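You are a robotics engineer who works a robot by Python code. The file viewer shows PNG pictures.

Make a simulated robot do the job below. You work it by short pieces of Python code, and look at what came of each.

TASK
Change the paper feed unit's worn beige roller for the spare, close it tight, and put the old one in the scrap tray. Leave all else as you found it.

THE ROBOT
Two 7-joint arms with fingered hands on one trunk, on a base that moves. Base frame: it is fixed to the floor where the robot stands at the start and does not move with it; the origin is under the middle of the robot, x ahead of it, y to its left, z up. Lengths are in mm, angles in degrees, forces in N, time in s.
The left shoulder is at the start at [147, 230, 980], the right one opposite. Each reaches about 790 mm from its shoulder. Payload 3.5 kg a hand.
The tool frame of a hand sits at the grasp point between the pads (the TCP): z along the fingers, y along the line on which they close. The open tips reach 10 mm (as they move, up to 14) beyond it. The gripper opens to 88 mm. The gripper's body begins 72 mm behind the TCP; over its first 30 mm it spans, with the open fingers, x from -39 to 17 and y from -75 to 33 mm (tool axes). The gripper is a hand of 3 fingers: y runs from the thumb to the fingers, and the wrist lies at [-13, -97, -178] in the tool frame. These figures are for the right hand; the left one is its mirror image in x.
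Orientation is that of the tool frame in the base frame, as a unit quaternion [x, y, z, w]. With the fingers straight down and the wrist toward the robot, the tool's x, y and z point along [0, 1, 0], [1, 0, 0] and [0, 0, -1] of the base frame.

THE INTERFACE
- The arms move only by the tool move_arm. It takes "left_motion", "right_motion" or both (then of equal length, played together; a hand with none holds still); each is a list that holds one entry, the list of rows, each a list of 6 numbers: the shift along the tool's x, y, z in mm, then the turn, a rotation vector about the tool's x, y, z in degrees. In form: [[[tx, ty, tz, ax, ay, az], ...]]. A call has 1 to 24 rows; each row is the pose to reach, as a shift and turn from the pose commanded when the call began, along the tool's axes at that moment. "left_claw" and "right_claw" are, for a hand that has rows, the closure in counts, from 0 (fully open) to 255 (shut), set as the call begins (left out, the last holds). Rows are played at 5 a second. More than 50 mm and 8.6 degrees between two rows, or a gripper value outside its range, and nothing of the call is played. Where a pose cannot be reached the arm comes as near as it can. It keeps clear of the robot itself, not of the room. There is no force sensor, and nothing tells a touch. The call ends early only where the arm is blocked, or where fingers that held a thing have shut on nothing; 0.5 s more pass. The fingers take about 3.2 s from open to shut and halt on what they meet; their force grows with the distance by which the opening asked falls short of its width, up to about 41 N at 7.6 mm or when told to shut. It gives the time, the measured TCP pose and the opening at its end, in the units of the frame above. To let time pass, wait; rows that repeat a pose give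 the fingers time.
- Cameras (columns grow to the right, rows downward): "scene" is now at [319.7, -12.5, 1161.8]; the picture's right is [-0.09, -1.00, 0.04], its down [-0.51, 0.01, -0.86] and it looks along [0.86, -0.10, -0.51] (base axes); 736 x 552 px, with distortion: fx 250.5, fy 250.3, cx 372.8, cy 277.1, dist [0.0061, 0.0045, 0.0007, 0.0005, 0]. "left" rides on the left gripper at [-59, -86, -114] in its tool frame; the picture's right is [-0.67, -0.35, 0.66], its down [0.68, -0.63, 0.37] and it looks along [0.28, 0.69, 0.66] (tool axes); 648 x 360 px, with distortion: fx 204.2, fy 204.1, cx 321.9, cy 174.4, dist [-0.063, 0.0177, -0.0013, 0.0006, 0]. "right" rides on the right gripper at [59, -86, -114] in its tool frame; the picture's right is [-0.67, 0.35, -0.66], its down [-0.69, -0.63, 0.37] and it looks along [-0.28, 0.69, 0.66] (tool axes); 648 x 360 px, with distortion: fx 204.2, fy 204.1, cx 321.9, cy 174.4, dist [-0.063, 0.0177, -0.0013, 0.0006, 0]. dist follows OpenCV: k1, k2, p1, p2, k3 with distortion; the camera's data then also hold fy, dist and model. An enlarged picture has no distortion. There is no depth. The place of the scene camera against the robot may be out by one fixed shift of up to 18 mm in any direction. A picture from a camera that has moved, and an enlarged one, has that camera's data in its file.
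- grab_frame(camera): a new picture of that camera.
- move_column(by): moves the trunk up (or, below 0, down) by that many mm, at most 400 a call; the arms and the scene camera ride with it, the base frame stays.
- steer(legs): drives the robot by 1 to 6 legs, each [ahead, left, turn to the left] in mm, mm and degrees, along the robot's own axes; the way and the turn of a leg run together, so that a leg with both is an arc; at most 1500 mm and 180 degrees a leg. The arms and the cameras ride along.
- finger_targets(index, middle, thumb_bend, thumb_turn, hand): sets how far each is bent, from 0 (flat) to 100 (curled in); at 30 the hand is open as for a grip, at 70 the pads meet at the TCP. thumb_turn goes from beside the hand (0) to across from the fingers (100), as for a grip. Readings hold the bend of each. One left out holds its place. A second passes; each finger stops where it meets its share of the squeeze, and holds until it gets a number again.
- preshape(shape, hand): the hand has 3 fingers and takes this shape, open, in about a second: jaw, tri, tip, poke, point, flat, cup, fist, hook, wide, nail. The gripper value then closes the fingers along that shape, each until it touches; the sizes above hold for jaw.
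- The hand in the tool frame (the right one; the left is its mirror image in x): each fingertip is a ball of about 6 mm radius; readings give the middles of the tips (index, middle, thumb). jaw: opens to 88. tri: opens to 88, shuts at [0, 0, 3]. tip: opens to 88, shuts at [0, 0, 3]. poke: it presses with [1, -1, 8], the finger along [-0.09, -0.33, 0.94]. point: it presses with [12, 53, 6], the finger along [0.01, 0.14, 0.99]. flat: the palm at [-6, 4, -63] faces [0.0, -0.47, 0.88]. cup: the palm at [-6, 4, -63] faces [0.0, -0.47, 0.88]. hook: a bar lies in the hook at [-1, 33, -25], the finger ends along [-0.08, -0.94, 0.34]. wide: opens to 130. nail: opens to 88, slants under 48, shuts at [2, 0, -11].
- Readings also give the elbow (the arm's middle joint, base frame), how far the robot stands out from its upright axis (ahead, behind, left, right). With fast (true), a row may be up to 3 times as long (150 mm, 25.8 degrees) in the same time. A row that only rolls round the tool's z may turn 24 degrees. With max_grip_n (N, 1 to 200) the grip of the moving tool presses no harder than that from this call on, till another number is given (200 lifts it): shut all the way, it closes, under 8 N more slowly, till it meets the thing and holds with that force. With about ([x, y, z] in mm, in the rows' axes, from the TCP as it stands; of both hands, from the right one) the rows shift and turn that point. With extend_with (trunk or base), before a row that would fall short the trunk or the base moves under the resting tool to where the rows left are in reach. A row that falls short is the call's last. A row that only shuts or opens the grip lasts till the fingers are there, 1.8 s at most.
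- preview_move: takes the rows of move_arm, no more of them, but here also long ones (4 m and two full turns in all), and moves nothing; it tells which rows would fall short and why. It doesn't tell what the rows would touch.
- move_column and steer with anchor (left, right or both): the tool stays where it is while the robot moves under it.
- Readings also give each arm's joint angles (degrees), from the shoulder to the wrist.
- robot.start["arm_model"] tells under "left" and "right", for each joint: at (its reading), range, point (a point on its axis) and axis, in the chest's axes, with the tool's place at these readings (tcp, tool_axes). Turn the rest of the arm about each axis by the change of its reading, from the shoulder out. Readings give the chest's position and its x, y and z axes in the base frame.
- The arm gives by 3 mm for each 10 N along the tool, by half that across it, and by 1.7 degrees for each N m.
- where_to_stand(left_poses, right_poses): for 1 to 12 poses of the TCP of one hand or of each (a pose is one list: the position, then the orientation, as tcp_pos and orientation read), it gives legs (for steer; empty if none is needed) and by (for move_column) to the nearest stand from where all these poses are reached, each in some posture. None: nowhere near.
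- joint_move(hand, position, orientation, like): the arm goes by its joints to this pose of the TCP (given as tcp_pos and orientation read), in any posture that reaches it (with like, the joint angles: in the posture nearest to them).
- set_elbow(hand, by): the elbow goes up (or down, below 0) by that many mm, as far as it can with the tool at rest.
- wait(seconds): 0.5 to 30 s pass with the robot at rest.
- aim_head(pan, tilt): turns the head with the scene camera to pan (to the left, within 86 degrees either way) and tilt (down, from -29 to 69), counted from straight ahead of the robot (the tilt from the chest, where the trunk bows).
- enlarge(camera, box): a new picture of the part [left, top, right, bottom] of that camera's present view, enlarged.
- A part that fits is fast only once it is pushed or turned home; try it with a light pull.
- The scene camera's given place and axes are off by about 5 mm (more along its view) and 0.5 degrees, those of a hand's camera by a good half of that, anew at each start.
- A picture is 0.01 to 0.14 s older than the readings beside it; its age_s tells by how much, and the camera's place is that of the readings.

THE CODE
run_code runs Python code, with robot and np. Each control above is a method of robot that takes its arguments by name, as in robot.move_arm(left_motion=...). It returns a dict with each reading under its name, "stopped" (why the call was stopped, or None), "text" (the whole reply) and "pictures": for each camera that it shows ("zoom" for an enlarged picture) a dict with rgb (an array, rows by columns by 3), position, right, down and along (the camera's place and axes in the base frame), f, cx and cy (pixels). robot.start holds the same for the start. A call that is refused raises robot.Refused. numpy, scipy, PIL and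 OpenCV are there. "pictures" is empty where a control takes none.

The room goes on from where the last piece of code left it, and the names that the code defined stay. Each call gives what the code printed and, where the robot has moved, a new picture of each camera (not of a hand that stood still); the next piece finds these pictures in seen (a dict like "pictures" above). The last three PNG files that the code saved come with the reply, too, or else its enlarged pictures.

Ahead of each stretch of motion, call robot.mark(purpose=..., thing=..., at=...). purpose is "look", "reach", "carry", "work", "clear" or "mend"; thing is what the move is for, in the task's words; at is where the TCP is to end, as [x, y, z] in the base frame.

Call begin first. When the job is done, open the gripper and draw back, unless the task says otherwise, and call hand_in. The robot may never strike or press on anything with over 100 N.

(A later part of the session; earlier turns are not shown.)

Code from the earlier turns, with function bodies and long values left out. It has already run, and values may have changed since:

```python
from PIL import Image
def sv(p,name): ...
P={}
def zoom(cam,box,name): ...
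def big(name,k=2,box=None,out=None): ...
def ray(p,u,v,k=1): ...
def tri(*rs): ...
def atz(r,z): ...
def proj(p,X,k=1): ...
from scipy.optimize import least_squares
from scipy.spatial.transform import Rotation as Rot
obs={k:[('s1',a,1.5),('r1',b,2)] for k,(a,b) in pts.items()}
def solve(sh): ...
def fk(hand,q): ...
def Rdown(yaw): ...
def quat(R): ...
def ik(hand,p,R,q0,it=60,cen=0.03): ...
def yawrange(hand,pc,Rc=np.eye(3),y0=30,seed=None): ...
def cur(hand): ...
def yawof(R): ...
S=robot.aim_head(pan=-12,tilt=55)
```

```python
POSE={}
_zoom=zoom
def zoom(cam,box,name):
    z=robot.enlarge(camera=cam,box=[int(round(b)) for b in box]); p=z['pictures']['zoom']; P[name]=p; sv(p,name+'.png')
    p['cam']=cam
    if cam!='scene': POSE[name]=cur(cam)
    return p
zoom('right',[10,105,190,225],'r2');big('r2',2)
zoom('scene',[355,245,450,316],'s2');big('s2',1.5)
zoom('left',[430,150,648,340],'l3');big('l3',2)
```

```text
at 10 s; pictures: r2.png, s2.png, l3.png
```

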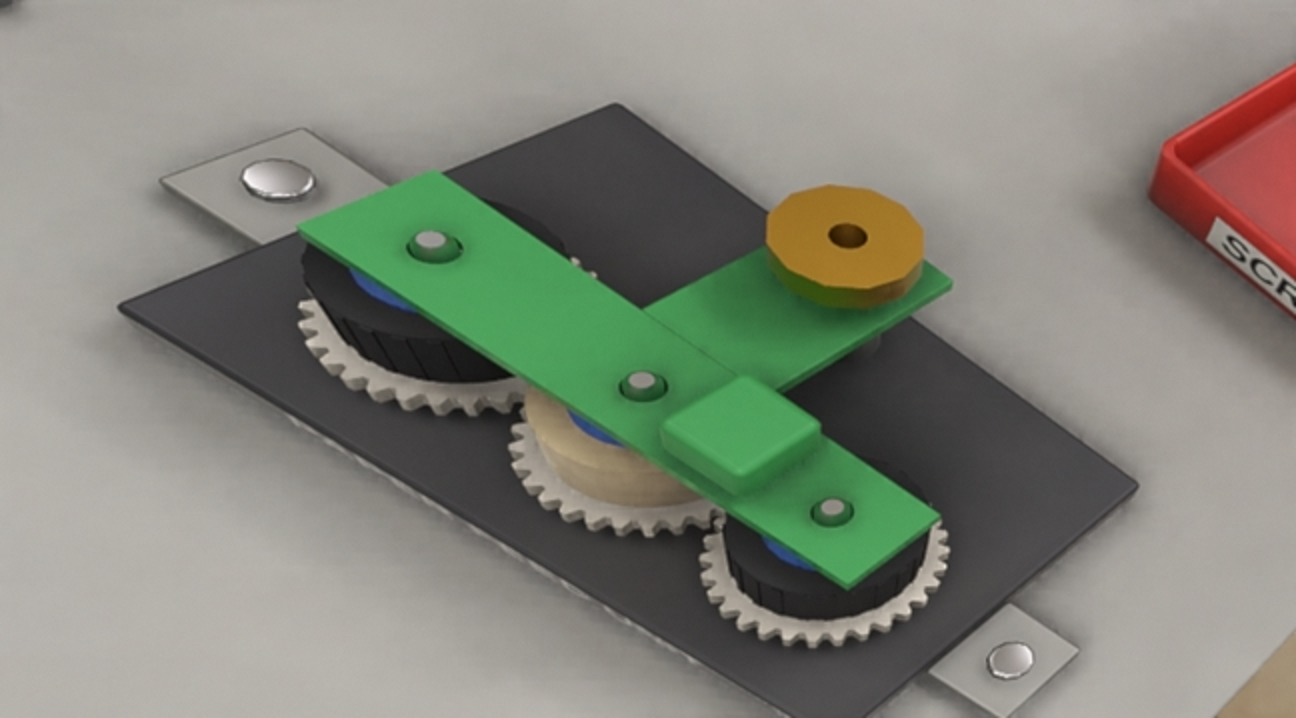

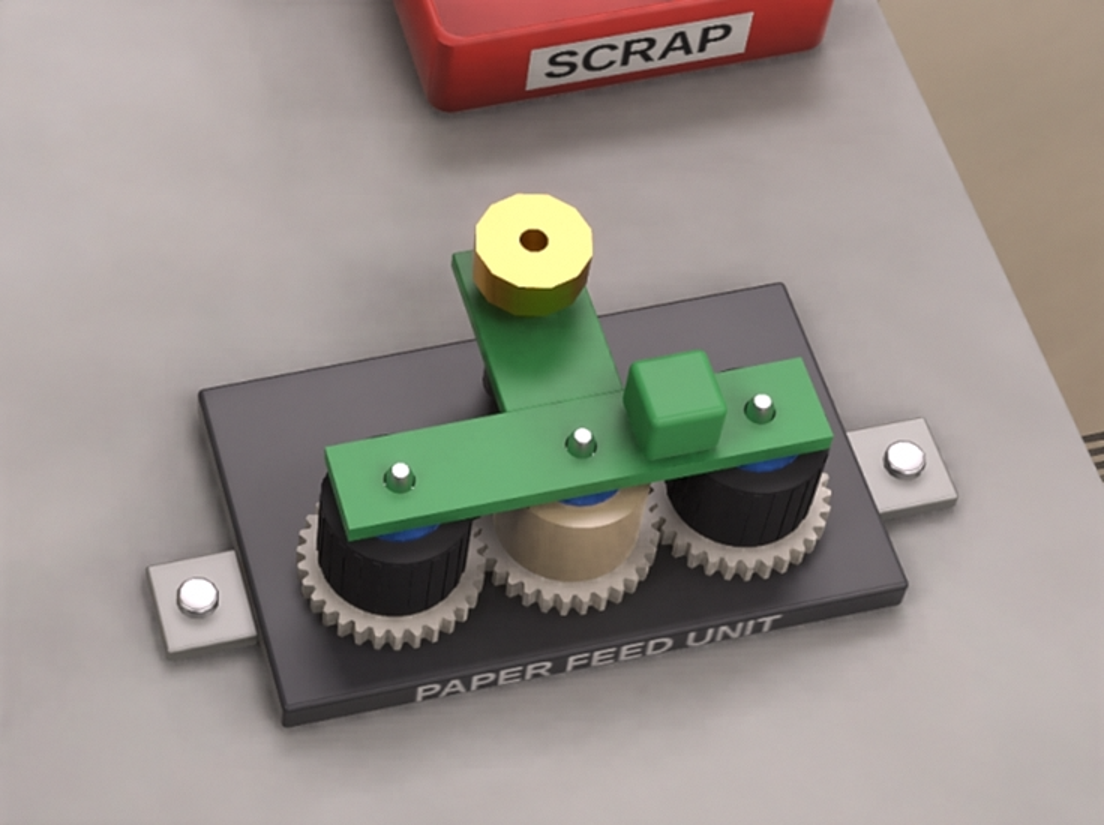

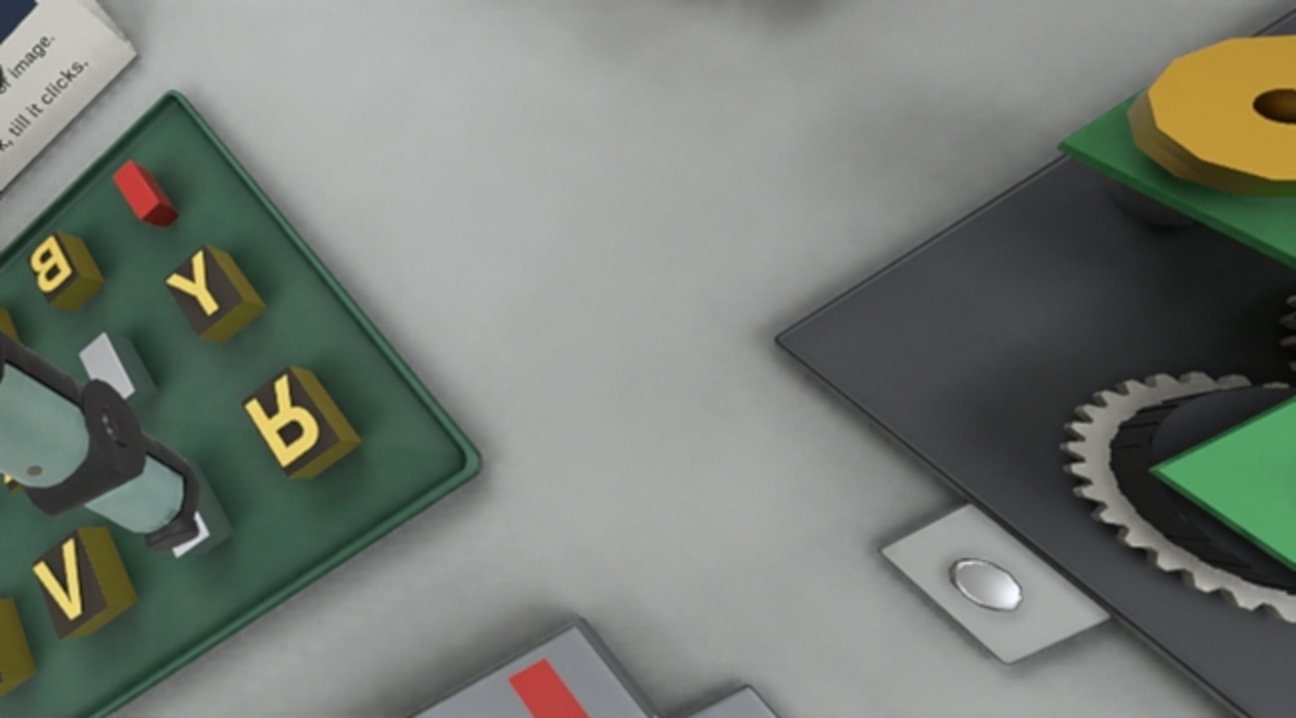

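```python
def add(name,k,d):
    for key,uv in d.items():
        obs.setdefault(key,[]); obs[key]=[o for o in obs[key] if o[0]!=name]+[(name,uv,k)]
add('r2',2,dict(nut=(848,236),pinL=(431,239),pinM=(642,380),pinR=(833,508),plFL=(298,228),plBL=(440,171),plFR=(848,584),plBR=(941,515),plstemR=(952,282),inner=(643,309),baseFL=(119,306),baseBL=(617,103),baseBR=(1138,485),tabLF=(160,181),tabLB=(304,128),tabRB=(1079,651)))
add('s2',1.5,dict(nut=(534,240),pinL=(400,470),pinM=(583,435),pinR=(764,401),plFL=(348,528),plBL=(326,447),plFR=(832,436),plBR=(802,358),plstemL=(453,254),inner=(505,412),baseFL=(284,712),baseFR=(906,587),baseBL=(200,391),baseBR=(782,283),tabLF=(167,653),tabLB=(147,567),tabRB=(924,419),tabRF=(957,497),baseFLb=(284,727)))
add('l3',2,dict(baseBL=(777,340),tabLB=(880,550),tabLF=(1009,663),plBL=(1153,469),plstemL=(1060,144),nut=(1283,106)))
add('r1',2,dict(plBR=(810,447),tabLF=(133,176),tabLB=(177,112),tabRB=(819,612),tabRF=(797,680)))
add('l1',1,dict(tabLB=(156,272),tabLF=(225,275)))
add('s1',1.5,dict(tabRF=(947,565)))
obs.pop('screwL');obs.pop('screwR')
CI={'s':0,'r':1,'l':2}
CAL=np.zeros((3,6));PN={}
def camfix(n,cal=None,pn=None):
    p=P[n];cal=CAL if cal is None else cal
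    c=cal[CI[n[0].lower()]]
    Rc=np.array([p['right'],p['down'],p['along']]).T
    o=np.array(p['position'])+Rc@c[:3];R=Rc@Rot.from_rotvec(c[3:],degrees=True).as_matrix()
    e=(PN if pn is None else pn).get(GRP(n))
    if e is not None: o=o+e[:3];R=Rot.from_rotvec(e[3:],degrees=True).as_matrix()@R
    return dict(position=o,right=R[:,0],down=R[:,1],along=R[:,2],f=p['f'],cx=p['cx'],cy=p['cy'])
def GRP(n): return n[0].lower()+str(np.round(P[n]['position'],1))
def ba(show=True):
    global CAL,PN,X
    keys=[k for k in obs if len({GRP(o[0]) for o in obs[k]})>1]
    names=sorted({o[0] for k in keys for o in obs[k]});gs=sorted({GRP(n) for n in names})
    x0=np.r_[CAL.ravel(),np.zeros(6*len(gs)),np.ravel([tri(*[ray(camfix(n),*uv,kk) for n,uv,kk in obs[k]])[0] for k in keys])]
    byn={n:[(i,o[1],o[2]) for i,k in enumerate(keys) for o in obs[k] if o[0]==n] for n in names}
    def f(x):
        cal=x[:18].reshape(3,6);e=x[18:18+6*len(gs)].reshape(-1,6);pn=dict(zip(gs,e));Xs=x[18+6*len(gs):].reshape(-1,3)
        res=[]
        for n in names:
            c=camfix(n,cal,pn)
            for i,uv,kk in byn[n]: res.append((proj(c,Xs[i],kk)-uv)/kk/0.8)
        w=np.array([[4,4,4,.1,.1,.1] if g[0]=='s' else [.4,.4,.4,.07,.07,.07] for g in gs])
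        return np.r_[np.ravel(res),(cal/np.array([[9,9,9,.4,.4,.4]]+[[2,2,2.5,.25,.25,.25]]*2)).ravel(),(e/w).ravel()]
    rr=least_squares(f,x0,loss='soft_l1',f_scale=2,x_scale='jac');x=rr.x
    CAL=x[:18].reshape(3,6);PN=dict(zip(gs,x[18:18+6*len(gs)].reshape(-1,6)));X=dict(zip(keys,x[18+6*len(gs):].reshape(-1,3)))
    sd=np.sqrt(np.diag(np.linalg.inv(rr.jac.T@rr.jac)))
    print('cost',round(rr.cost,1),'n',len(rr.fun)-len(x));print(CAL.round(2));print(sd[6:18].round(2))
    if show:
        for g in gs: print(g,PN[g].round(2))
        for i,k in enumerate(keys): print(k,X[k].round(1),sd[18+6*len(gs)+3*i:][:3].round(1))
np.set_printoptions(suppress=True,linewidth=160)
ba()
```

```text
cost 58.1 n 108
[[ 9.44 -0.22  4.04  0.11 -0.05 -0.28]
 [-0.68 -0.97 -4.   -0.23 -0.09  0.22]
 [ 1.43 -1.14  1.69 -0.51 -0.02  0.14]]
[1.6  1.68 2.17 0.15 0.13 0.15 1.66 1.55 1.95 0.13 0.18 0.15]
l[ 444.9  -77.7 1178.5] [ 0.07  0.06 -0.28  0.02  0.04  0.06]
l[ 756.  -254.2 1178.5] [-0.01 -0.12  0.23 -0.   -0.01 -0.04]
r[ 334.3 -312.6 1277.1] [-0.11 -0.06  0.11  0.01 -0.01 -0.03]
r[ 689.7 -506.7 1276.5] [ 0.04  0.14 -0.06 -0.    0.02  0.01]
s[ 319.7  -12.5 1161.8] [ 0.6  -1.44 -0.3   0.01  0.   -0.01]
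s[ 391.5 -263.3 1480.4] [-0.04 -0.31  0.   -0.01 -0.01  0.02]
nut [ 784.5 -360.   948.2] [1.8 1.7 2. ]
pinL [ 733.  -327.   933.4] [1.8 1.7 2. ]
pinM [ 741.3 -368.3  933.6] [1.9 1.7 2. ]
pinR [ 749.2 -409.9  933.7] [1.9 1.8 2. ]
plFL [ 720.5 -315.5  929.5] [1.8 1.7 1.9]
plBL [ 742.2 -311.5  929.2] [1.8 1.7 2. ]
plFR [ 742.3 -425.3  929.3] [1.9 1.8 2. ]
plstemL [ 795.1 -343.8  929. ] [1.9 1.7 2. ]
baseFL [ 696.4 -301.6  890.8] [1.9 1.8 2. ]
baseFR [ 725.2 -446.7  891. ] [2.  1.9 2. ]
baseFLb [ 696.7 -301.6  882.2] [1.9 1.8 2. ]
inner [ 750.6 -352.3  929.4] [1.9 1.7 2. ]
baseBL [ 783.4 -284.4  890.5] [1.8 1.7 2. ]
spare [589.7 223.1 913.4] [2.6 3.8 3.5]
btFL [533.7 252.1 894.3] [2.3 4.1 3.7]
btFR [563.  165.9 892.7] [2.3 3.1 3.5]
btBL [618.4 282.  893.4] [3.  4.6 3.9]
trFR [ 896.5 -453.   910.1] [2.6 2.2 2.3]
trBL [ 988.5 -327.2  910.4] [2.8 1.9 2.4]
trBR [1012.8 -432.4  908.4] [3.2 2.2 2.5]
plBR [ 763.9 -421.2  929.1] [1.9 1.8 2.1]
baseBR [ 812.6 -430.   890.3] [2.  1.8 2.4]
tabLF [ 714.4 -275.3  886. ] [1.9 1.7 2. ]
tabLB [ 737.2 -270.8  886.2] [1.9 1.7 2. ]
tabRB [ 774.8 -460.3  885.6] [2.  1.9 2.2]
tabRF [ 751.9 -464.3  886. ] [2.  1.9 2.1]
at 10 s; pictures: none, as the robot has not moved
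```

```python
from scipy.spatial.transform import Slerp
CMD={h:cur(h) for h in('left','right')}
def torows(hand,poses):
    p0,R0=CMD[hand]
    return [[*map(float,R0.T@(p-p0)),*map(float,Rot.from_matrix(R0.T@R).as_rotvec(degrees=True))] for p,R in poses]
def seg(a,b,step=40,ang=7.5,n=None,ease=False):
    (p0,R0),(p1,R1)=a,b;p1=np.array(p1,float)
    rv=Rot.from_matrix(R0.T@R1).as_rotvec()
    if n is None: n=int(max(1,np.ceil((1.25 if ease else 1)*max(np.linalg.norm(p1-p0)/step,np.degrees(np.linalg.norm(rv))/ang))))
    out=[]
    for i in range(1,n+1):
        t=i/n
        if ease: t=0.5*t+0.5*(3*t*t-2*t**3)
        out.append((p0+(p1-p0)*t,R0@Rot.from_rotvec(rv*t).as_matrix()))
    return out
def brief(hand):
    p,R=cur(hand)
    print(hand,'t',S['time_s'],'stop',S['stopped'],'pos',p,'yaw %.1f'%yawof(R),'z',R[:,2].round(3),'cmd',CMD[hand][0].round(1),'%.1f'%yawof(CMD[hand][1]),'w',S[hand+'_grip_width'],'\n  tips',S[hand+'_fingertips'],'bend',S[hand+'_bend'],'\n  q',S[hand+'_joint angles'],'elbow',S[hand+'_elbow'],'chest',S['chest position'])
def play(left=None,right=None,lc=None,rc=None,preview=False,**kw):
    global S
    a={}
    if left and right:
        n=max(len(left),len(right));left=left+[left[-1]]*(n-len(left));right=right+[right[-1]]*(n-len(right))
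    if left: a['left_motion']=[torows('left',left)]
    if right: a['right_motion']=[torows('right',right)]
    if preview: print(robot.preview_move(**a)['text']);return
    if lc is not None:a['left_claw']=int(lc)
    if rc is not None:a['right_claw']=int(rc)
    S=robot.move_arm(**a,**kw)
    for h,m in(('left',left),('right',right)):
        if m: CMD[h]=m[-1];brief(h)
    extra=[l for l in S['text'].split('\n') if l.split(':')[0] not in S]
    if extra: print('NOTE',extra)
def claw(w): return int(round(255*(1-w/88)))
NUT=X['nut'].copy()
Lp=seg(CMD['left'],([590,223,985],Rdown(10)),n=14,ease=True)
Rp=seg(CMD['right'],([NUT[0],NUT[1],985],Rdown(-65)),n=14,ease=True)
play(Lp,Rp,preview=True)
tp=Rp[-1:]+[(np.array([NUT[0],NUT[1],948]),Rdown(y)) for y in range(-65,265,20)]
play(Lp[-1:],tp,preview=True)
```

```text
every row is in reach
left fingertips at the last pose, as now bent (base frame): [[637.0, 229.0, 984.0], [635.0, 242.0, 983.0], [538.0, 216.0, 985.0]]
right fingertips at the last pose, as now bent (base frame): [[808.0, -402.0, 985.0], [796.0, -409.0, 984.0], [762.0, -314.0, 986.0]]
right hand would fall short: row 15, 16, 17, 18 (row 15: the arm would meet the robot's body; short by 0.0 mm and 82.0 degrees; another posture of the arm reaches the last pose; with extend_with the robot looks for a place from which the rows are in reach)
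left fingertips at the last pose, as now bent (base frame): [[637.0, 229.0, 984.0], [635.0, 242.0, 983.0], [538.0, 216.0, 985.0]]
right fingertips at the last pose, as now bent (base frame): [[775.0, -408.0, 948.0], [762.0, -406.0, 947.0], [796.0, -311.0, 949.0]]
at 10 s; pictures: scene
```

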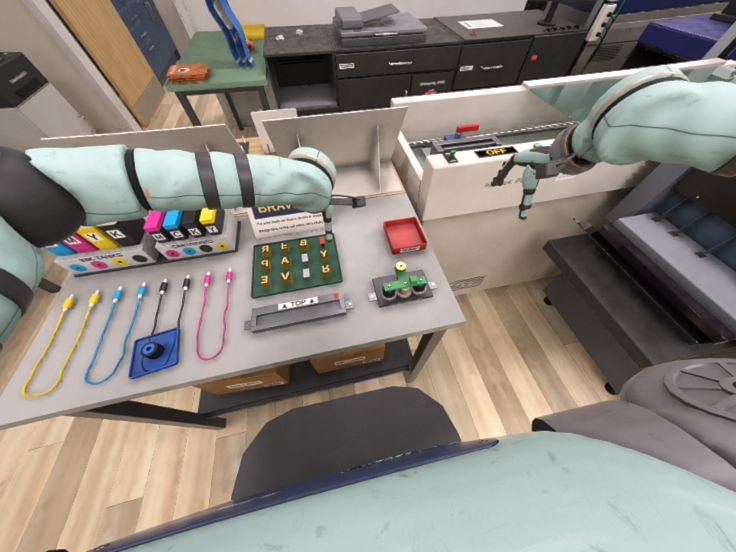

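```python
robot.mark(purpose='reach',thing='thumb nut of the paper feed unit (left hand: spare roller)',at=[float(NUT[0]),float(NUT[1]),975])
Rp=seg(CMD['right'],([NUT[0],NUT[1],975],Rdown(-60)),n=14,ease=True)
play(Lp,Rp,lc=claw(56),rc=claw(38))
zoom('right',[190,120,430,330],'r3');big('r3',2)
zoom('scene',[355,235,450,306],'s3');big('s3',1.5)
```

```text
left t 15.3 stop None pos [587.5 223.6 986. ] yaw 10.1 z [-0.001 -0.002 -1.   ] cmd [590. 223. 985.] 10.0 w 53.2 
  tips [[-5.0, 33.8, 3.3], [9.4, 34.5, 3.1], [-0.5, -34.1, 1.9]] bend [45.0, 45.0, 47.0, 100.0] 
  q [60.9, 101.7, -100.5, 121.5, 33.1, -29.2, 88.3] elbow [291.4, 277.6, 1365.3] chest [282.0, -261.4, 1299.5]
right t 15.3 stop None pos [ 784.1 -358.5  976.7] yaw -60.0 z [ 0.006 -0.009 -1.   ] cmd [ 784.5 -360.   975. ] -60.0 w 37.7 
  tips [[4.4, 24.8, 2.7], [-9.0, 25.5, 2.8], [-0.4, -25.0, 2.9]] bend [53.0, 53.0, 53.0, 100.0] 
  q [26.4, -1.5, -15.8, 97.0, 35.8, -160.5, 146.6] elbow [510.8, -437.3, 1037.2] chest [282.0, -261.4, 1299.5]
at 15 s; pictures: scene, right, left, r3.png, s3.png
```

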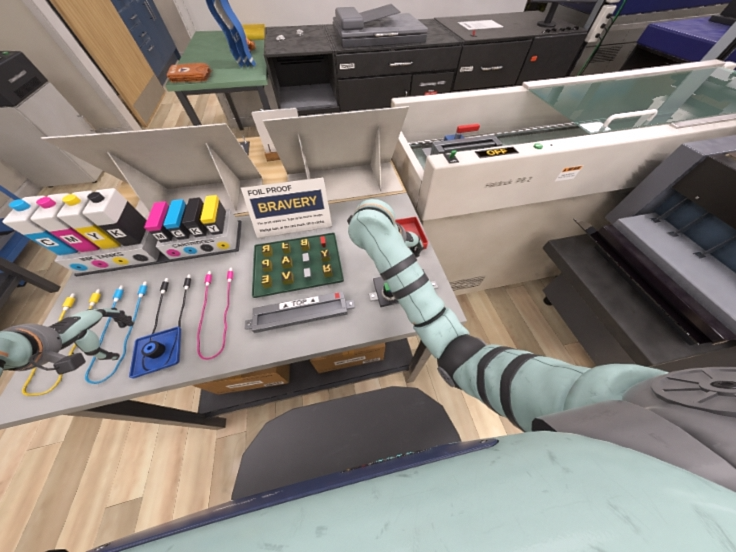

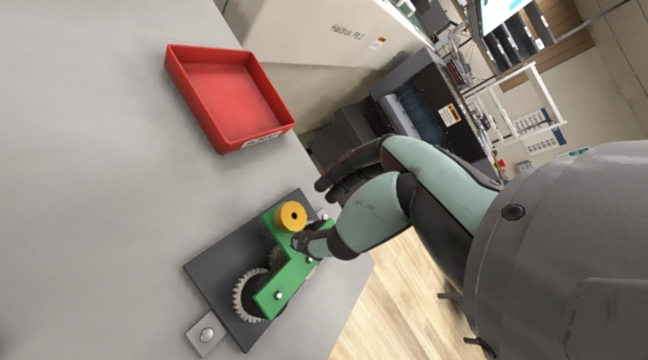

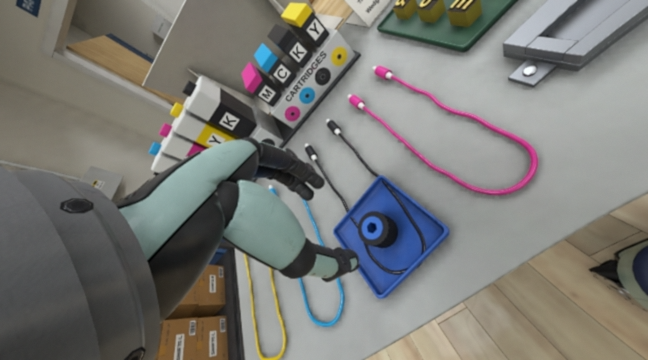

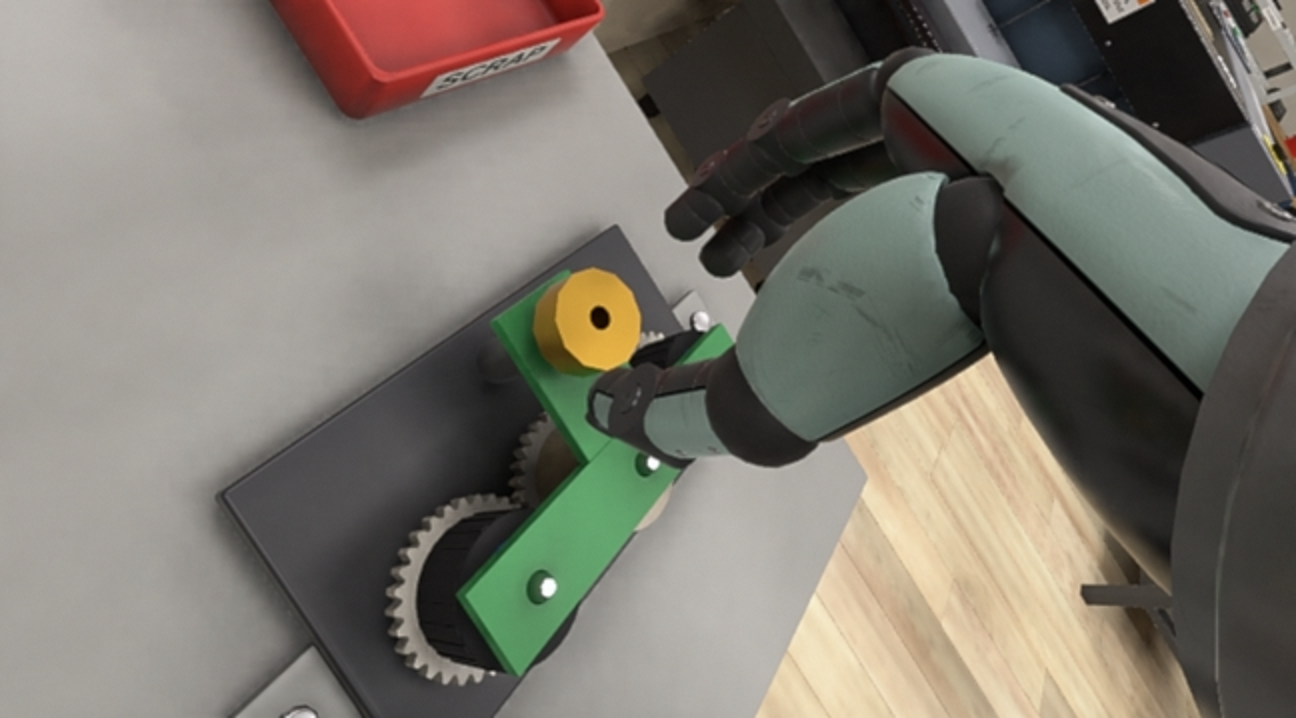

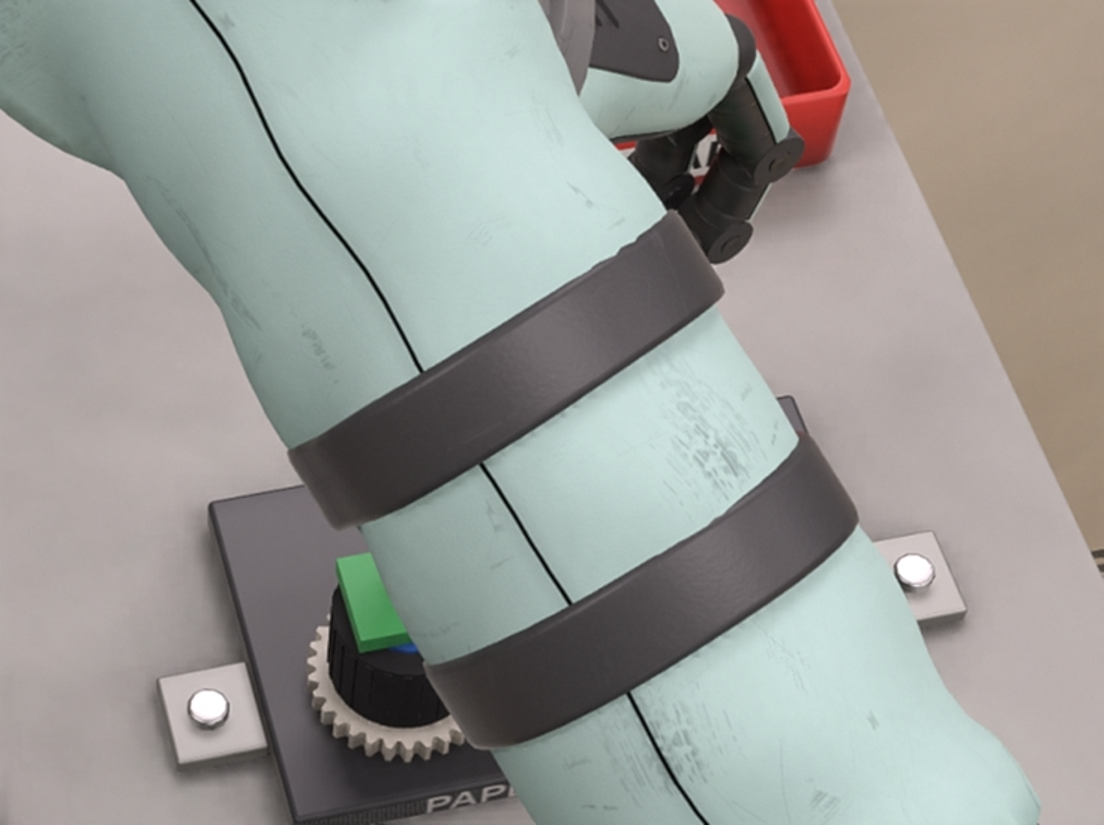

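```python
add('r3',2,dict(nut=(600,317),pinL=(548,588),pinM=(654,463),plBL=(463,595),plFL=(520,676),plstemL=(496,319),inner=(587,463),baseBL=(222,496),baseBR=(616,225),plBR=(723,324),trFR=(602,8)))
obs['trFR']=[o for o in obs['trFR'] if o[0]!='r3']
ba()
from PIL import ImageDraw
def overlay(name,curves,k=2,box=None,out='ov',raw=False):
    c=P[name] if raw else camfix(name)
    im=Image.fromarray(P[name]['rgb']);im=im.resize((int(im.width*k),int(im.height*k)),Image.BICUBIC);d=ImageDraw.Draw(im)
    for cv in curves:
        for u,v in np.atleast_2d(proj(c,np.array(cv),k)): d.ellipse([u-1,v-1,u+1,v+1],fill=(255,0,255))
    if box: im=im.crop(box)
    im.save(out+'.png')
def circ(c,r,n=36,R=np.eye(3)):
    a=np.linspace(0,2*np.pi,n,endpoint=False);return np.array(c)+(R@np.array([r*np.cos(a),r*np.sin(a),0*a])).T
def tipsw(hand):
    p,R=cur(hand);return p+np.array(S[hand+'_fingertips'])@R.T
def balls(hand,name):
    c=camfix(name);out=[]
    for t in tipsw(hand):
        z=t-c['position'];z/=np.linalg.norm(z);x=np.cross(z,[0,0,1]);x/=np.linalg.norm(x)
        out.append(circ(t,6,24,np.array([x,np.cross(z,x),z]).T))
    return out
zoom('right',[240,165,400,265],'r4')
overlay('r4',balls('right','r4')+[circ(X['nut'],12),circ(X['nut']-[0,0,11],12)])
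zoom('left',[320,190,440,270],'l4');big('l4',2)
```

```text
cost 64.1 n 128
[[11.89 -0.64  4.31  0.2  -0.13 -0.25]
 [ 0.39  0.81 -2.78 -0.11 -0.01  0.3 ]
 [ 2.26 -3.05  1.21 -0.47 -0.1   0.12]]
[1.26 1.09 1.39 0.12 0.12 0.13 1.43 1.18 1.38 0.13 0.17 0.14]
l[ 444.9  -77.7 1178.5] [ 0.06  0.11 -0.32  0.04  0.04  0.07]
l[ 756.  -254.2 1178.5] [ 0.03 -0.23  0.28 -0.01 -0.03 -0.05]
r[ 334.3 -312.6 1277.1] [-0.03 -0.06  0.13  0.01 -0.02 -0.02]
r[ 689.7 -506.7 1276.5] [0.06 0.14 0.05 0.01 0.02 0.01]
r[ 791.5 -256.  1090.6] [-0.13  0.05 -0.14  0.    0.   -0.02]
s[ 319.7  -12.5 1161.8] [ 0.6  -1.2  -0.35  0.01 -0.01 -0.01]
s[ 391.5 -263.3 1480.4] [ 0.07 -0.86  0.04 -0.01 -0.01  0.03]
nut [ 785.9 -361.9  948.7] [0.7 0.7 1.8]
pinL [ 734.4 -329.   933.8] [0.8 0.8 1.8]
pinM [ 742.6 -370.2  934. ] [0.7 0.7 1.8]
pinR [ 750.5 -411.8  934.1] [0.7 0.7 1.9]
plFL [ 721.9 -317.5  929.8] [0.8 0.8 1.8]
plBL [ 743.6 -313.4  929.5] [0.8 0.8 1.8]
plFR [ 743.6 -427.2  929.7] [0.7 0.7 1.9]
plstemL [ 796.5 -345.7  929.4] [0.8 0.8 1.9]
baseFL [ 697.8 -303.5  891. ] [0.8 0.8 1.8]
baseFR [ 726.5 -448.6  891.3] [0.9 0.8 1.9]
baseFLb [ 698.1 -303.5  882.4] [0.9 0.9 1.8]
inner [ 751.9 -354.2  929.8] [0.7 0.8 1.8]
baseBL [ 784.8 -286.2  890.9] [0.8 0.8 1.9]
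spare [590.8 222.  913.7] [2.3 3.6 3.3]
btFL [534.7 251.1 894.4] [1.9 4.  3.6]
btFR [564.1 164.6 892.9] [1.9 2.9 3.3]
btBL [619.6 281.2 893.7] [2.8 4.5 3.7]
trFR [ 898.3 -455.1  910.5] [2.  1.3 2.2]
trBL [ 990.7 -329.1  911. ] [2.3 1.1 2.2]
trBR [1015.2 -434.6  908.9] [2.7 1.4 2.3]
plBR [ 765.  -423.1  929.8] [0.7 0.7 1.9]
baseBR [ 814.2 -431.8  890.4] [0.8 0.8 2. ]
tabLF [ 715.9 -277.2  886.2] [0.8 0.9 1.8]
tabLB [ 738.7 -272.7  886.5] [0.8 0.8 1.8]
tabRB [ 776.1 -462.1  886.1] [0.8 0.8 2. ]
tabRF [ 753.3 -466.2  886.3] [0.9 0.8 1.9]
at 15 s; pictures: r4.png, ov.png, l4.png
```

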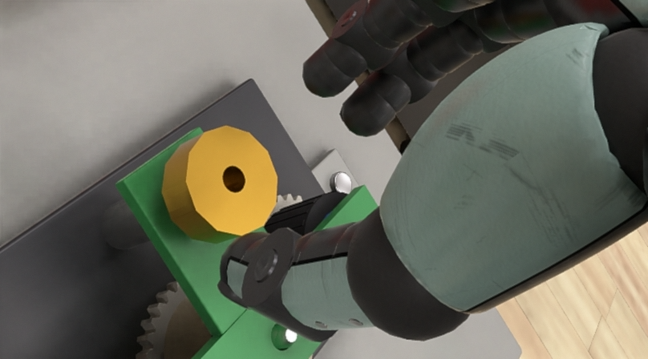

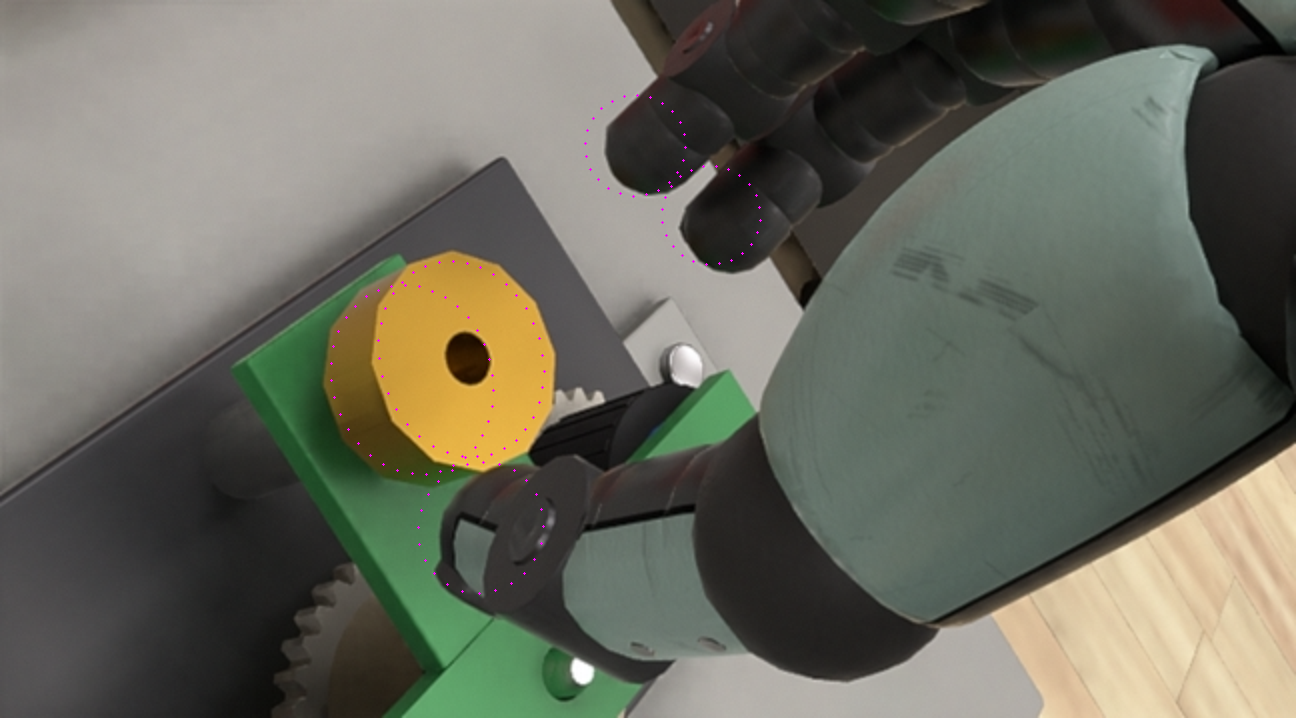

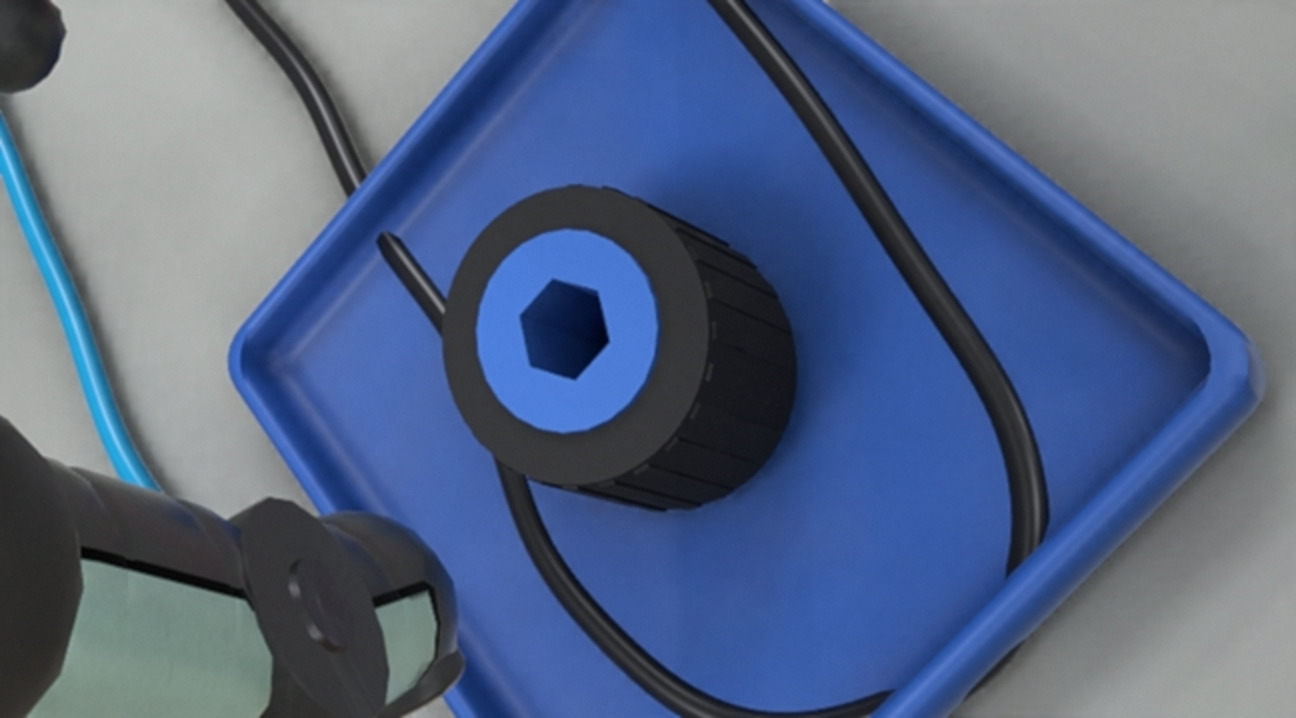

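```python
zoom('left',[240,160,420,290],'l5')
overlay('l5',balls('left','l5'))
TW={'r4':tipsw('right'),'l5':tipsw('left')}
print(proj(camfix('l5'),TW['l5'],2),proj(camfix('r4'),TW['r4'],2))
```

```text
[[598.45813542 116.89602966]
 [537.21475189 173.12903866]
 [765.95641639 524.96050659]] [[635.47822747 145.7183134 ]
 [711.29294604 215.0888223 ]
 [481.34698411 526.85359326]]
at 15 s; pictures: l5.png, ov.png
```

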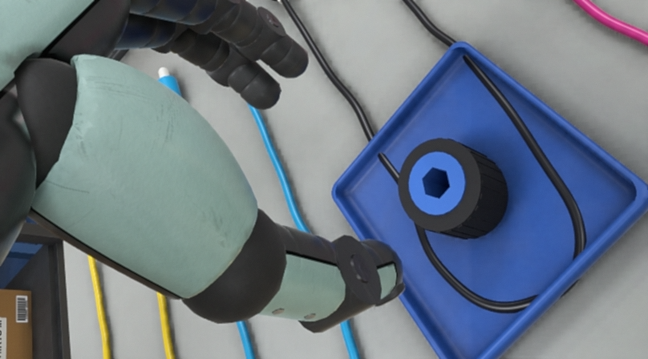

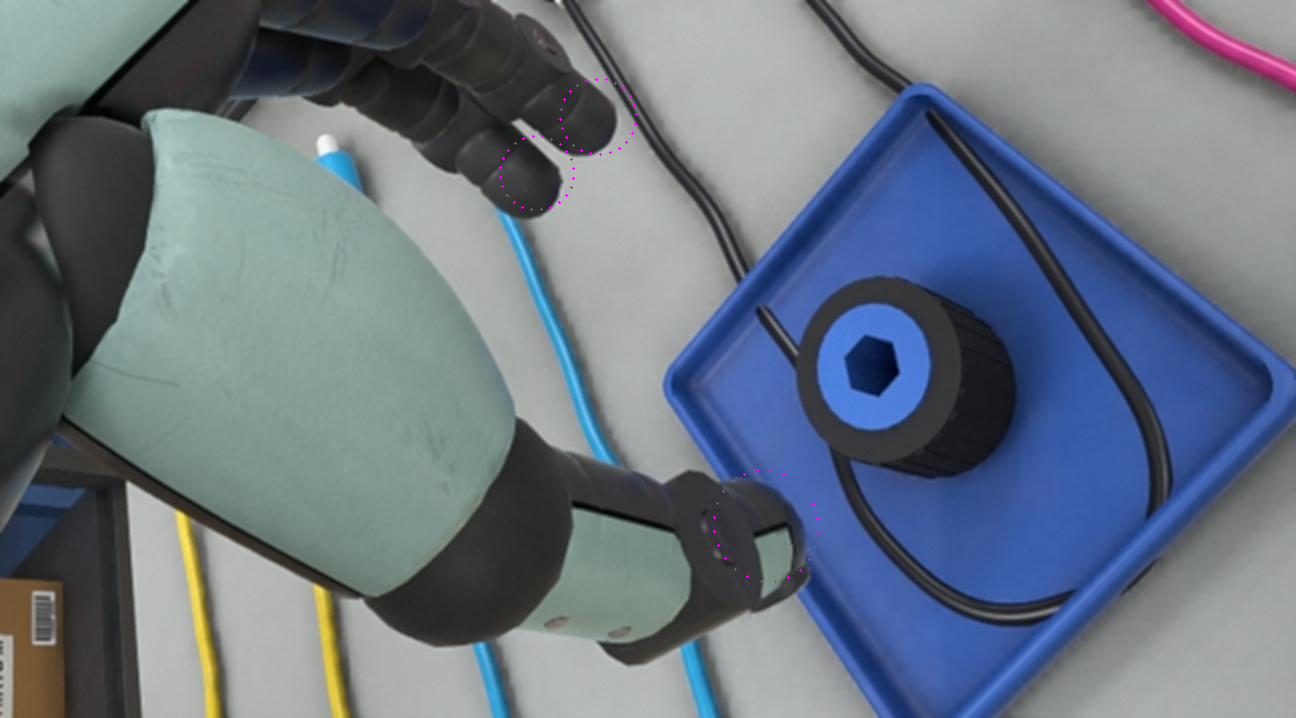

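```python
import re,ast
def sync(hand,n=6):
    rng=np.random.default_rng(1);A=[];B=[]
    for i in range(n):
        t=np.eye(3)[i%3]*(600 if i%6<3 else -600)+rng.uniform(-5,5,3)
        txt=robot.preview_move(**{hand+'_motion':[[[*map(float,t),0,0,0]]]})['text']
        l=[l for l in txt.split('\n') if l.startswith(hand+' fingertips')][0]
        B+=ast.literal_eval(l.split(': ')[1]);A+=list(np.array(S[hand+'_fingertips'])+t)
    A=np.array(A);B=np.array(B)
    R=Rot.align_vectors(B-B.mean(0),A-A.mean(0))[0].as_matrix();p=B.mean(0)-R@A.mean(0)
    print(hand,'cmd',p.round(1),round(yawof(R),2),R[:,2].round(4),'was',CMD[hand][0].round(1),'rms',(B-p-A@R.T).std().round(2))
    if (B-p-A@R.T).std()<0.6: CMD[hand]=(p,R)
sync('left');sync('right')
for n,(p,R) in list(POSE.items())+[('r1',(np.array(robot.start['right_tcp_pos']),Rot.from_quat(robot.start['right_orientation']).as_matrix())),('l1',(np.array(robot.start['left_tcp_pos']),Rot.from_quat(robot.start['left_orientation']).as_matrix()))]:
    POSE[n]=(p,R)
    c=P[n];Rc=np.array([c['right'],c['down'],c['along']]).T
    print(n,(R.T@(c['position']-p)).round(1),Rot.from_matrix(R.T@Rc).as_rotvec(degrees=True).round(2))
KNOWN=[('r4',TW['r4'][0],(653,147),2),('r4',TW['r4'][1],(729,224),2),('r4',TW['r4'][2],(503,530),2),('l5',TW['l5'][0],(580,119),2),('l5',TW['l5'][1],(525,181),2),('l5',TW['l5'][2],(752,533),2)]
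def ba(show=True,only=None):
    global CAL,PN,X
    keys=[k for k in obs if len({GRP(o[0]) for o in obs[k]})>1]
    names=sorted({o[0] for k in keys for o in obs[k]});gs=sorted({GRP(n) for n in names})
    x0=np.r_[CAL.ravel(),np.zeros(6*len(gs)),np.ravel([tri(*[ray(camfix(n),*uv,kk) for n,uv,kk in obs[k]])[0] for k in keys])]
    byn={n:[(i,o[1],o[2]) for i,k in enumerate(keys) for o in obs[k] if o[0]==n] for n in names}
    def f(x):
        cal=x[:18].reshape(3,6);e=x[18:18+6*len(gs)].reshape(-1,6);pn=dict(zip(gs,e));Xs=x[18+6*len(gs):].reshape(-1,3)
        res=[]
        for n in names:
            c=camfix(n,cal,pn)
            for i,uv,kk in byn[n]: res.append((proj(c,Xs[i],kk)-uv)/kk/0.8)
        for n,Xk,uv,kk in KNOWN: res.append((proj(camfix(n,cal,{}),Xk,kk)-uv)/kk/(P[n]['f']/150))
        w=np.array([[4,4,4,.1,.1,.1] if g[0]=='s' else [.4,.4,.4,.07,.07,.07] for g in gs])
        return np.r_[np.ravel(res),(cal/np.array([[9,9,9,.4,.4,.4]]+[[2,2,2.5,.25,.25,.25]]*2)).ravel(),(e/w).ravel()]
    rr=least_squares(f,x0,loss='soft_l1',f_scale=2,x_scale='jac');x=rr.x
    CAL=x[:18].reshape(3,6);PN=dict(zip(gs,x[18:18+6*len(gs)].reshape(-1,6)));X=dict(zip(keys,x[18+6*len(gs):].reshape(-1,3)))
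    sd=np.sqrt(np.diag(np.linalg.inv(rr.jac.T@rr.jac)))
    print('cost',round(rr.cost,1),'n',len(rr.fun)-len(x));print(CAL.round(2));print(sd[6:18].round(2))
    if show:
        for g in gs: print(g,PN[g].round(2))
        for i,k in enumerate(keys):
            if only is None or k in only: print(k,X[k].round(1),sd[18+6*len(gs)+3*i:][:3].round(1))
add('l4',2,dict(spare=(564.5,328.5)))
ba(only=['nut','pinL','pinM','pinR','plFL','baseFLb','spare'])
```

```text
left cmd [587.5 224.8 985.7] 10.14 [ 0.0004 -0.0007 -1.    ] was [590. 223. 985.] rms 0.44
right cmd [ 783.3 -359.2  976.6] -60.03 [ 0.002 -0.001 -1.   ] was [ 784.5 -360.   975. ] rms 0.38
r2 [  58.7  -86.6 -114.2] [-41.67  46.97 130.8 ]
l3 [ -56.4  -84.2 -114.1] [ -41.55  -46.73 -131.05]
r3 [  57.8  -83.8 -114.7] [-41.52  46.55 130.81]
r4 [  57.8  -83.8 -114.7] [-41.52  46.55 130.81]
l4 [ -57.6  -83.9 -114.6] [ -41.72  -46.67 -130.92]
l5 [ -57.6  -83.9 -114.6] [ -41.72  -46.67 -130.92]
r1 [  58.9  -87.7 -113.8] [-41.63  46.83 130.76]
l1 [ -58.8  -84.6 -113.6] [ -41.35  -46.87 -130.97]
cost 69.2 n 142
[[11.62  0.65  5.45  0.2  -0.15 -0.23]
 [-1.6   1.12 -1.18 -0.13  0.05  0.31]
 [ 4.24 -3.18  3.27 -0.47 -0.15  0.26]]
[0.63 0.63 0.85 0.11 0.11 0.11 0.7  0.65 0.92 0.12 0.17 0.11]
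l[ 444.9  -77.7 1178.5] [ 0.35  0.27 -0.2   0.07  0.    0.07]
l[ 515.2  152.3 1100.8] [-0.15 -0.06 -0.09 -0.01  0.02  0.  ]
l[ 756.  -254.2 1178.5] [-0.07 -0.19  0.29 -0.01 -0.01 -0.05]
r[ 334.3 -312.6 1277.1] [-0.05 -0.07  0.11  0.01 -0.02 -0.02]
r[ 689.7 -506.7 1276.5] [ 0.1  -0.    0.05 -0.01  0.01  0.  ]
r[ 791.5 -256.  1090.6] [-0.16  0.08 -0.14  0.    0.01 -0.02]
s[ 319.7  -12.5 1161.8] [-0.25 -0.9  -0.43  0.02 -0.    0.  ]
s[ 391.5 -263.3 1480.4] [ 0.79 -1.06 -0.58 -0.02 -0.01  0.02]
nut [ 786.3 -361.8  946.3] [0.5 0.5 0.9]
pinL [ 734.9 -328.9  931.4] [0.5 0.5 0.9]
pinM [ 743.  -370.1  931.6] [0.5 0.5 0.9]
pinR [ 750.9 -411.7  931.7] [0.5 0.5 1. ]
plFL [ 722.4 -317.4  927.3] [0.5 0.6 0.9]
baseFLb [ 698.7 -303.4  879.8] [0.6 0.6 0.9]
spare [595.2 227.4 907.5] [1.1 1.2 2.1]
at 15 s; pictures: scene
```

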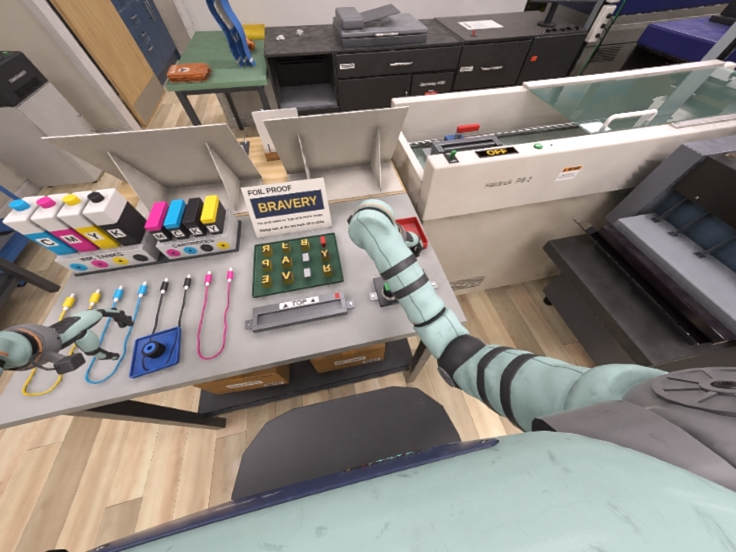

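```python
NUT=X['nut'].copy()
OFF=np.array([-1.3,0,0])
def onaxis(c,z,yaw,off=None):
    R=Rdown(yaw);return (np.array([c[0],c[1],z],float)-R@(OFF if off is None else np.array(off)),R)
def mark(purpose,thing,pose): robot.mark(purpose=purpose,thing=thing,at=[round(float(v),1) for v in pose[0]])
g=onaxis(NUT,943.8,-50)
mark('reach','thumb nut of the paper feed unit',g)
play(right=seg(CMD['right'],g,n=4,ease=True))
def toolcam(hand):
    ns=[n for n in POSE if n[0]==hand[0]]
    Rm=Rot.from_matrix([POSE[n][1].T@np.array([P[n]['right'],P[n]['down'],P[n]['along']]).T for n in ns]).mean().as_matrix()
    return np.array([59 if hand=='right' else -59,-86,-114.]),Rm
def tcpcam(name):
    c=P[name];t,Rm=toolcam('right' if name[0]=='r' else 'left')
    R=np.array([c['right'],c['down'],c['along']]).T@Rm.T
    return c['position']-R@t,R
def ptc(name):
    p,R=tcpcam(name);print('tcp by camera',p.round(1),round(yawof(R),2),R[:,2].round(4))
def tipsw(hand,name=None):
    p,R=tcpcam(name) if name else cur(hand);return p+np.array(S[hand+'_fingertips'])@R.T
def balls(hand,name):
    c=camfix(name);out=[]
    for t in tipsw(hand,name):
        z=t-c['position'];z/=np.linalg.norm(z);x=np.cross(z,[0,0,1]);x/=np.linalg.norm(x)
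        out.append(circ(t,6,24,np.array([x,np.cross(z,x),z]).T))
    return out
RB=[240,165,400,265]
zoom('right',RB,'r5');ptc('r5')
overlay('r5',balls('right','r5')+[circ(NUT,13),circ(NUT,3,12),circ(NUT-[0,0,11],13)],out='r5')
```

```text
right t 16.5 stop None pos [ 786.  -361.6  943.9] yaw -50.2 z [-0.001  0.004 -1.   ] cmd [ 787.3 -361.   943.8] -50.0 w 37.7 
  tips [[4.4, 24.8, 2.7], [-9.0, 25.5, 2.8], [-0.4, -25.0, 2.9]] bend [53.0, 53.0, 53.0, 100.0] 
  q [25.1, 9.3, -25.1, 97.3, 39.4, -146.6, 139.8] elbow [516.4, -489.3, 1037.5] chest [282.2, -261.7, 1299.5]
tcp by camera [ 785.6 -364.7  943.2] -50.15 [-0.0005 -0.0002 -1.    ]
at 16 s; pictures: scene, right, r5.png
```

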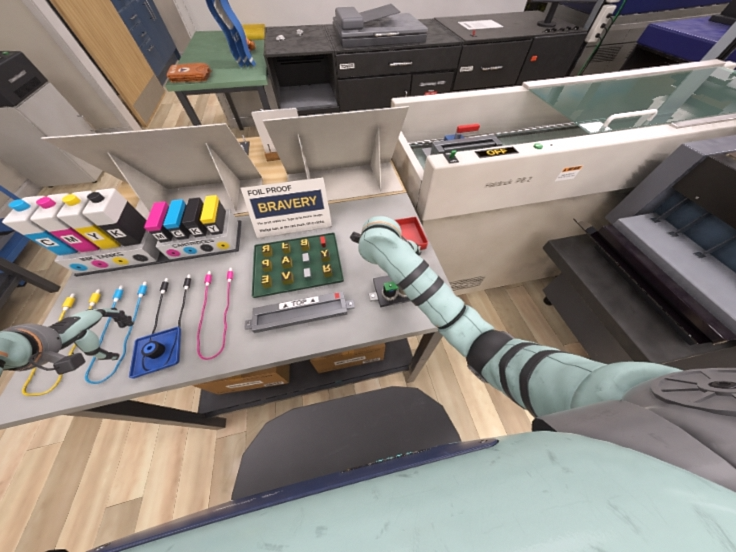

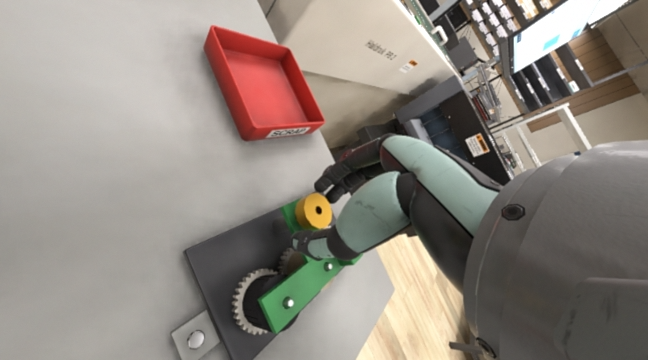

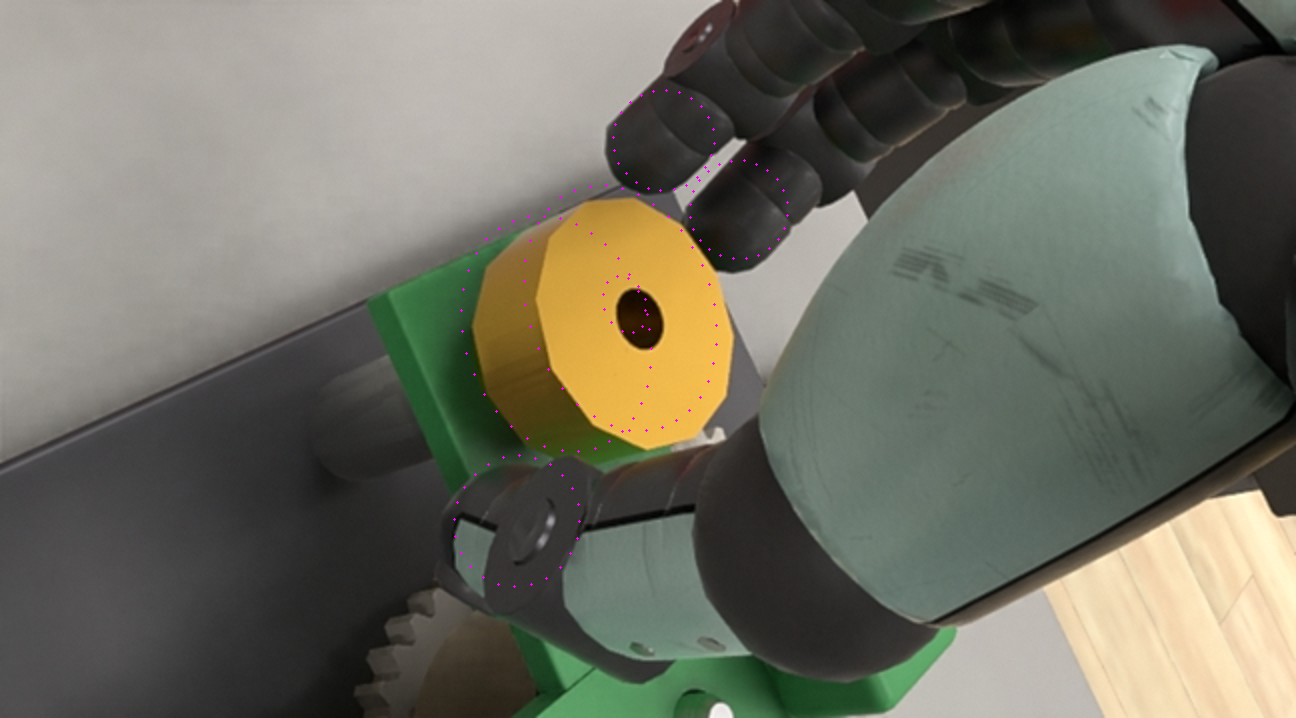

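```python
zoom('right',[150,170,420,360],'r6');big('r6',2)
print({k:v for k,v in seen['right'].items() if k!='rgb'})
print({k:v for k,v in P['r6'].items() if k!='rgb'},P['r6']['rgb'].shape)
print({k:v for k,v in S['pictures']['right'].items() if k!='rgb'})
print({k:v for k,v in seen['scene'].items() if k!='rgb'},P['s3']['position'],P['s2']['position'])
```

```text
{'position': array([ 775.8, -260.8, 1057.2]), 'right': array([-0.2894, -0.6966,  0.6565]), 'down': array([-0.9303,  0.0434, -0.3641]), 'along': array([ 0.2252, -0.7162, -0.6606]), 'f': 204.2, 'cx': 321.9, 'cy': 174.4, 'fy': 204.1, 'dist': array([-0.063 ,  0.0177, -0.0013,  0.0006,  0.    ]), 'model': 'radial', 'age_s': 0.038}
{'position': array([ 775.8, -260.8, 1057.2]), 'right': array([-0.2894, -0.6966,  0.6565]), 'down': array([-0.9303,  0.0434, -0.3641]), 'along': array([ 0.2252, -0.7162, -0.6606]), 'f': 362.5, 'cx': 394.6, 'cy': 7.8, 'age_s': 0.038, 'cam': 'right'} (359, 648, 3)
Traceback (most recent call last):
  File "code19", line 4, in <module>
    print({k:v for k,v in S['pictures']['right'].items() if k!='rgb'})
                          ~~~~~~~~~~~~~^^^^^^^^^
KeyError: 'right'
at 16 s; pictures: r6.png
```

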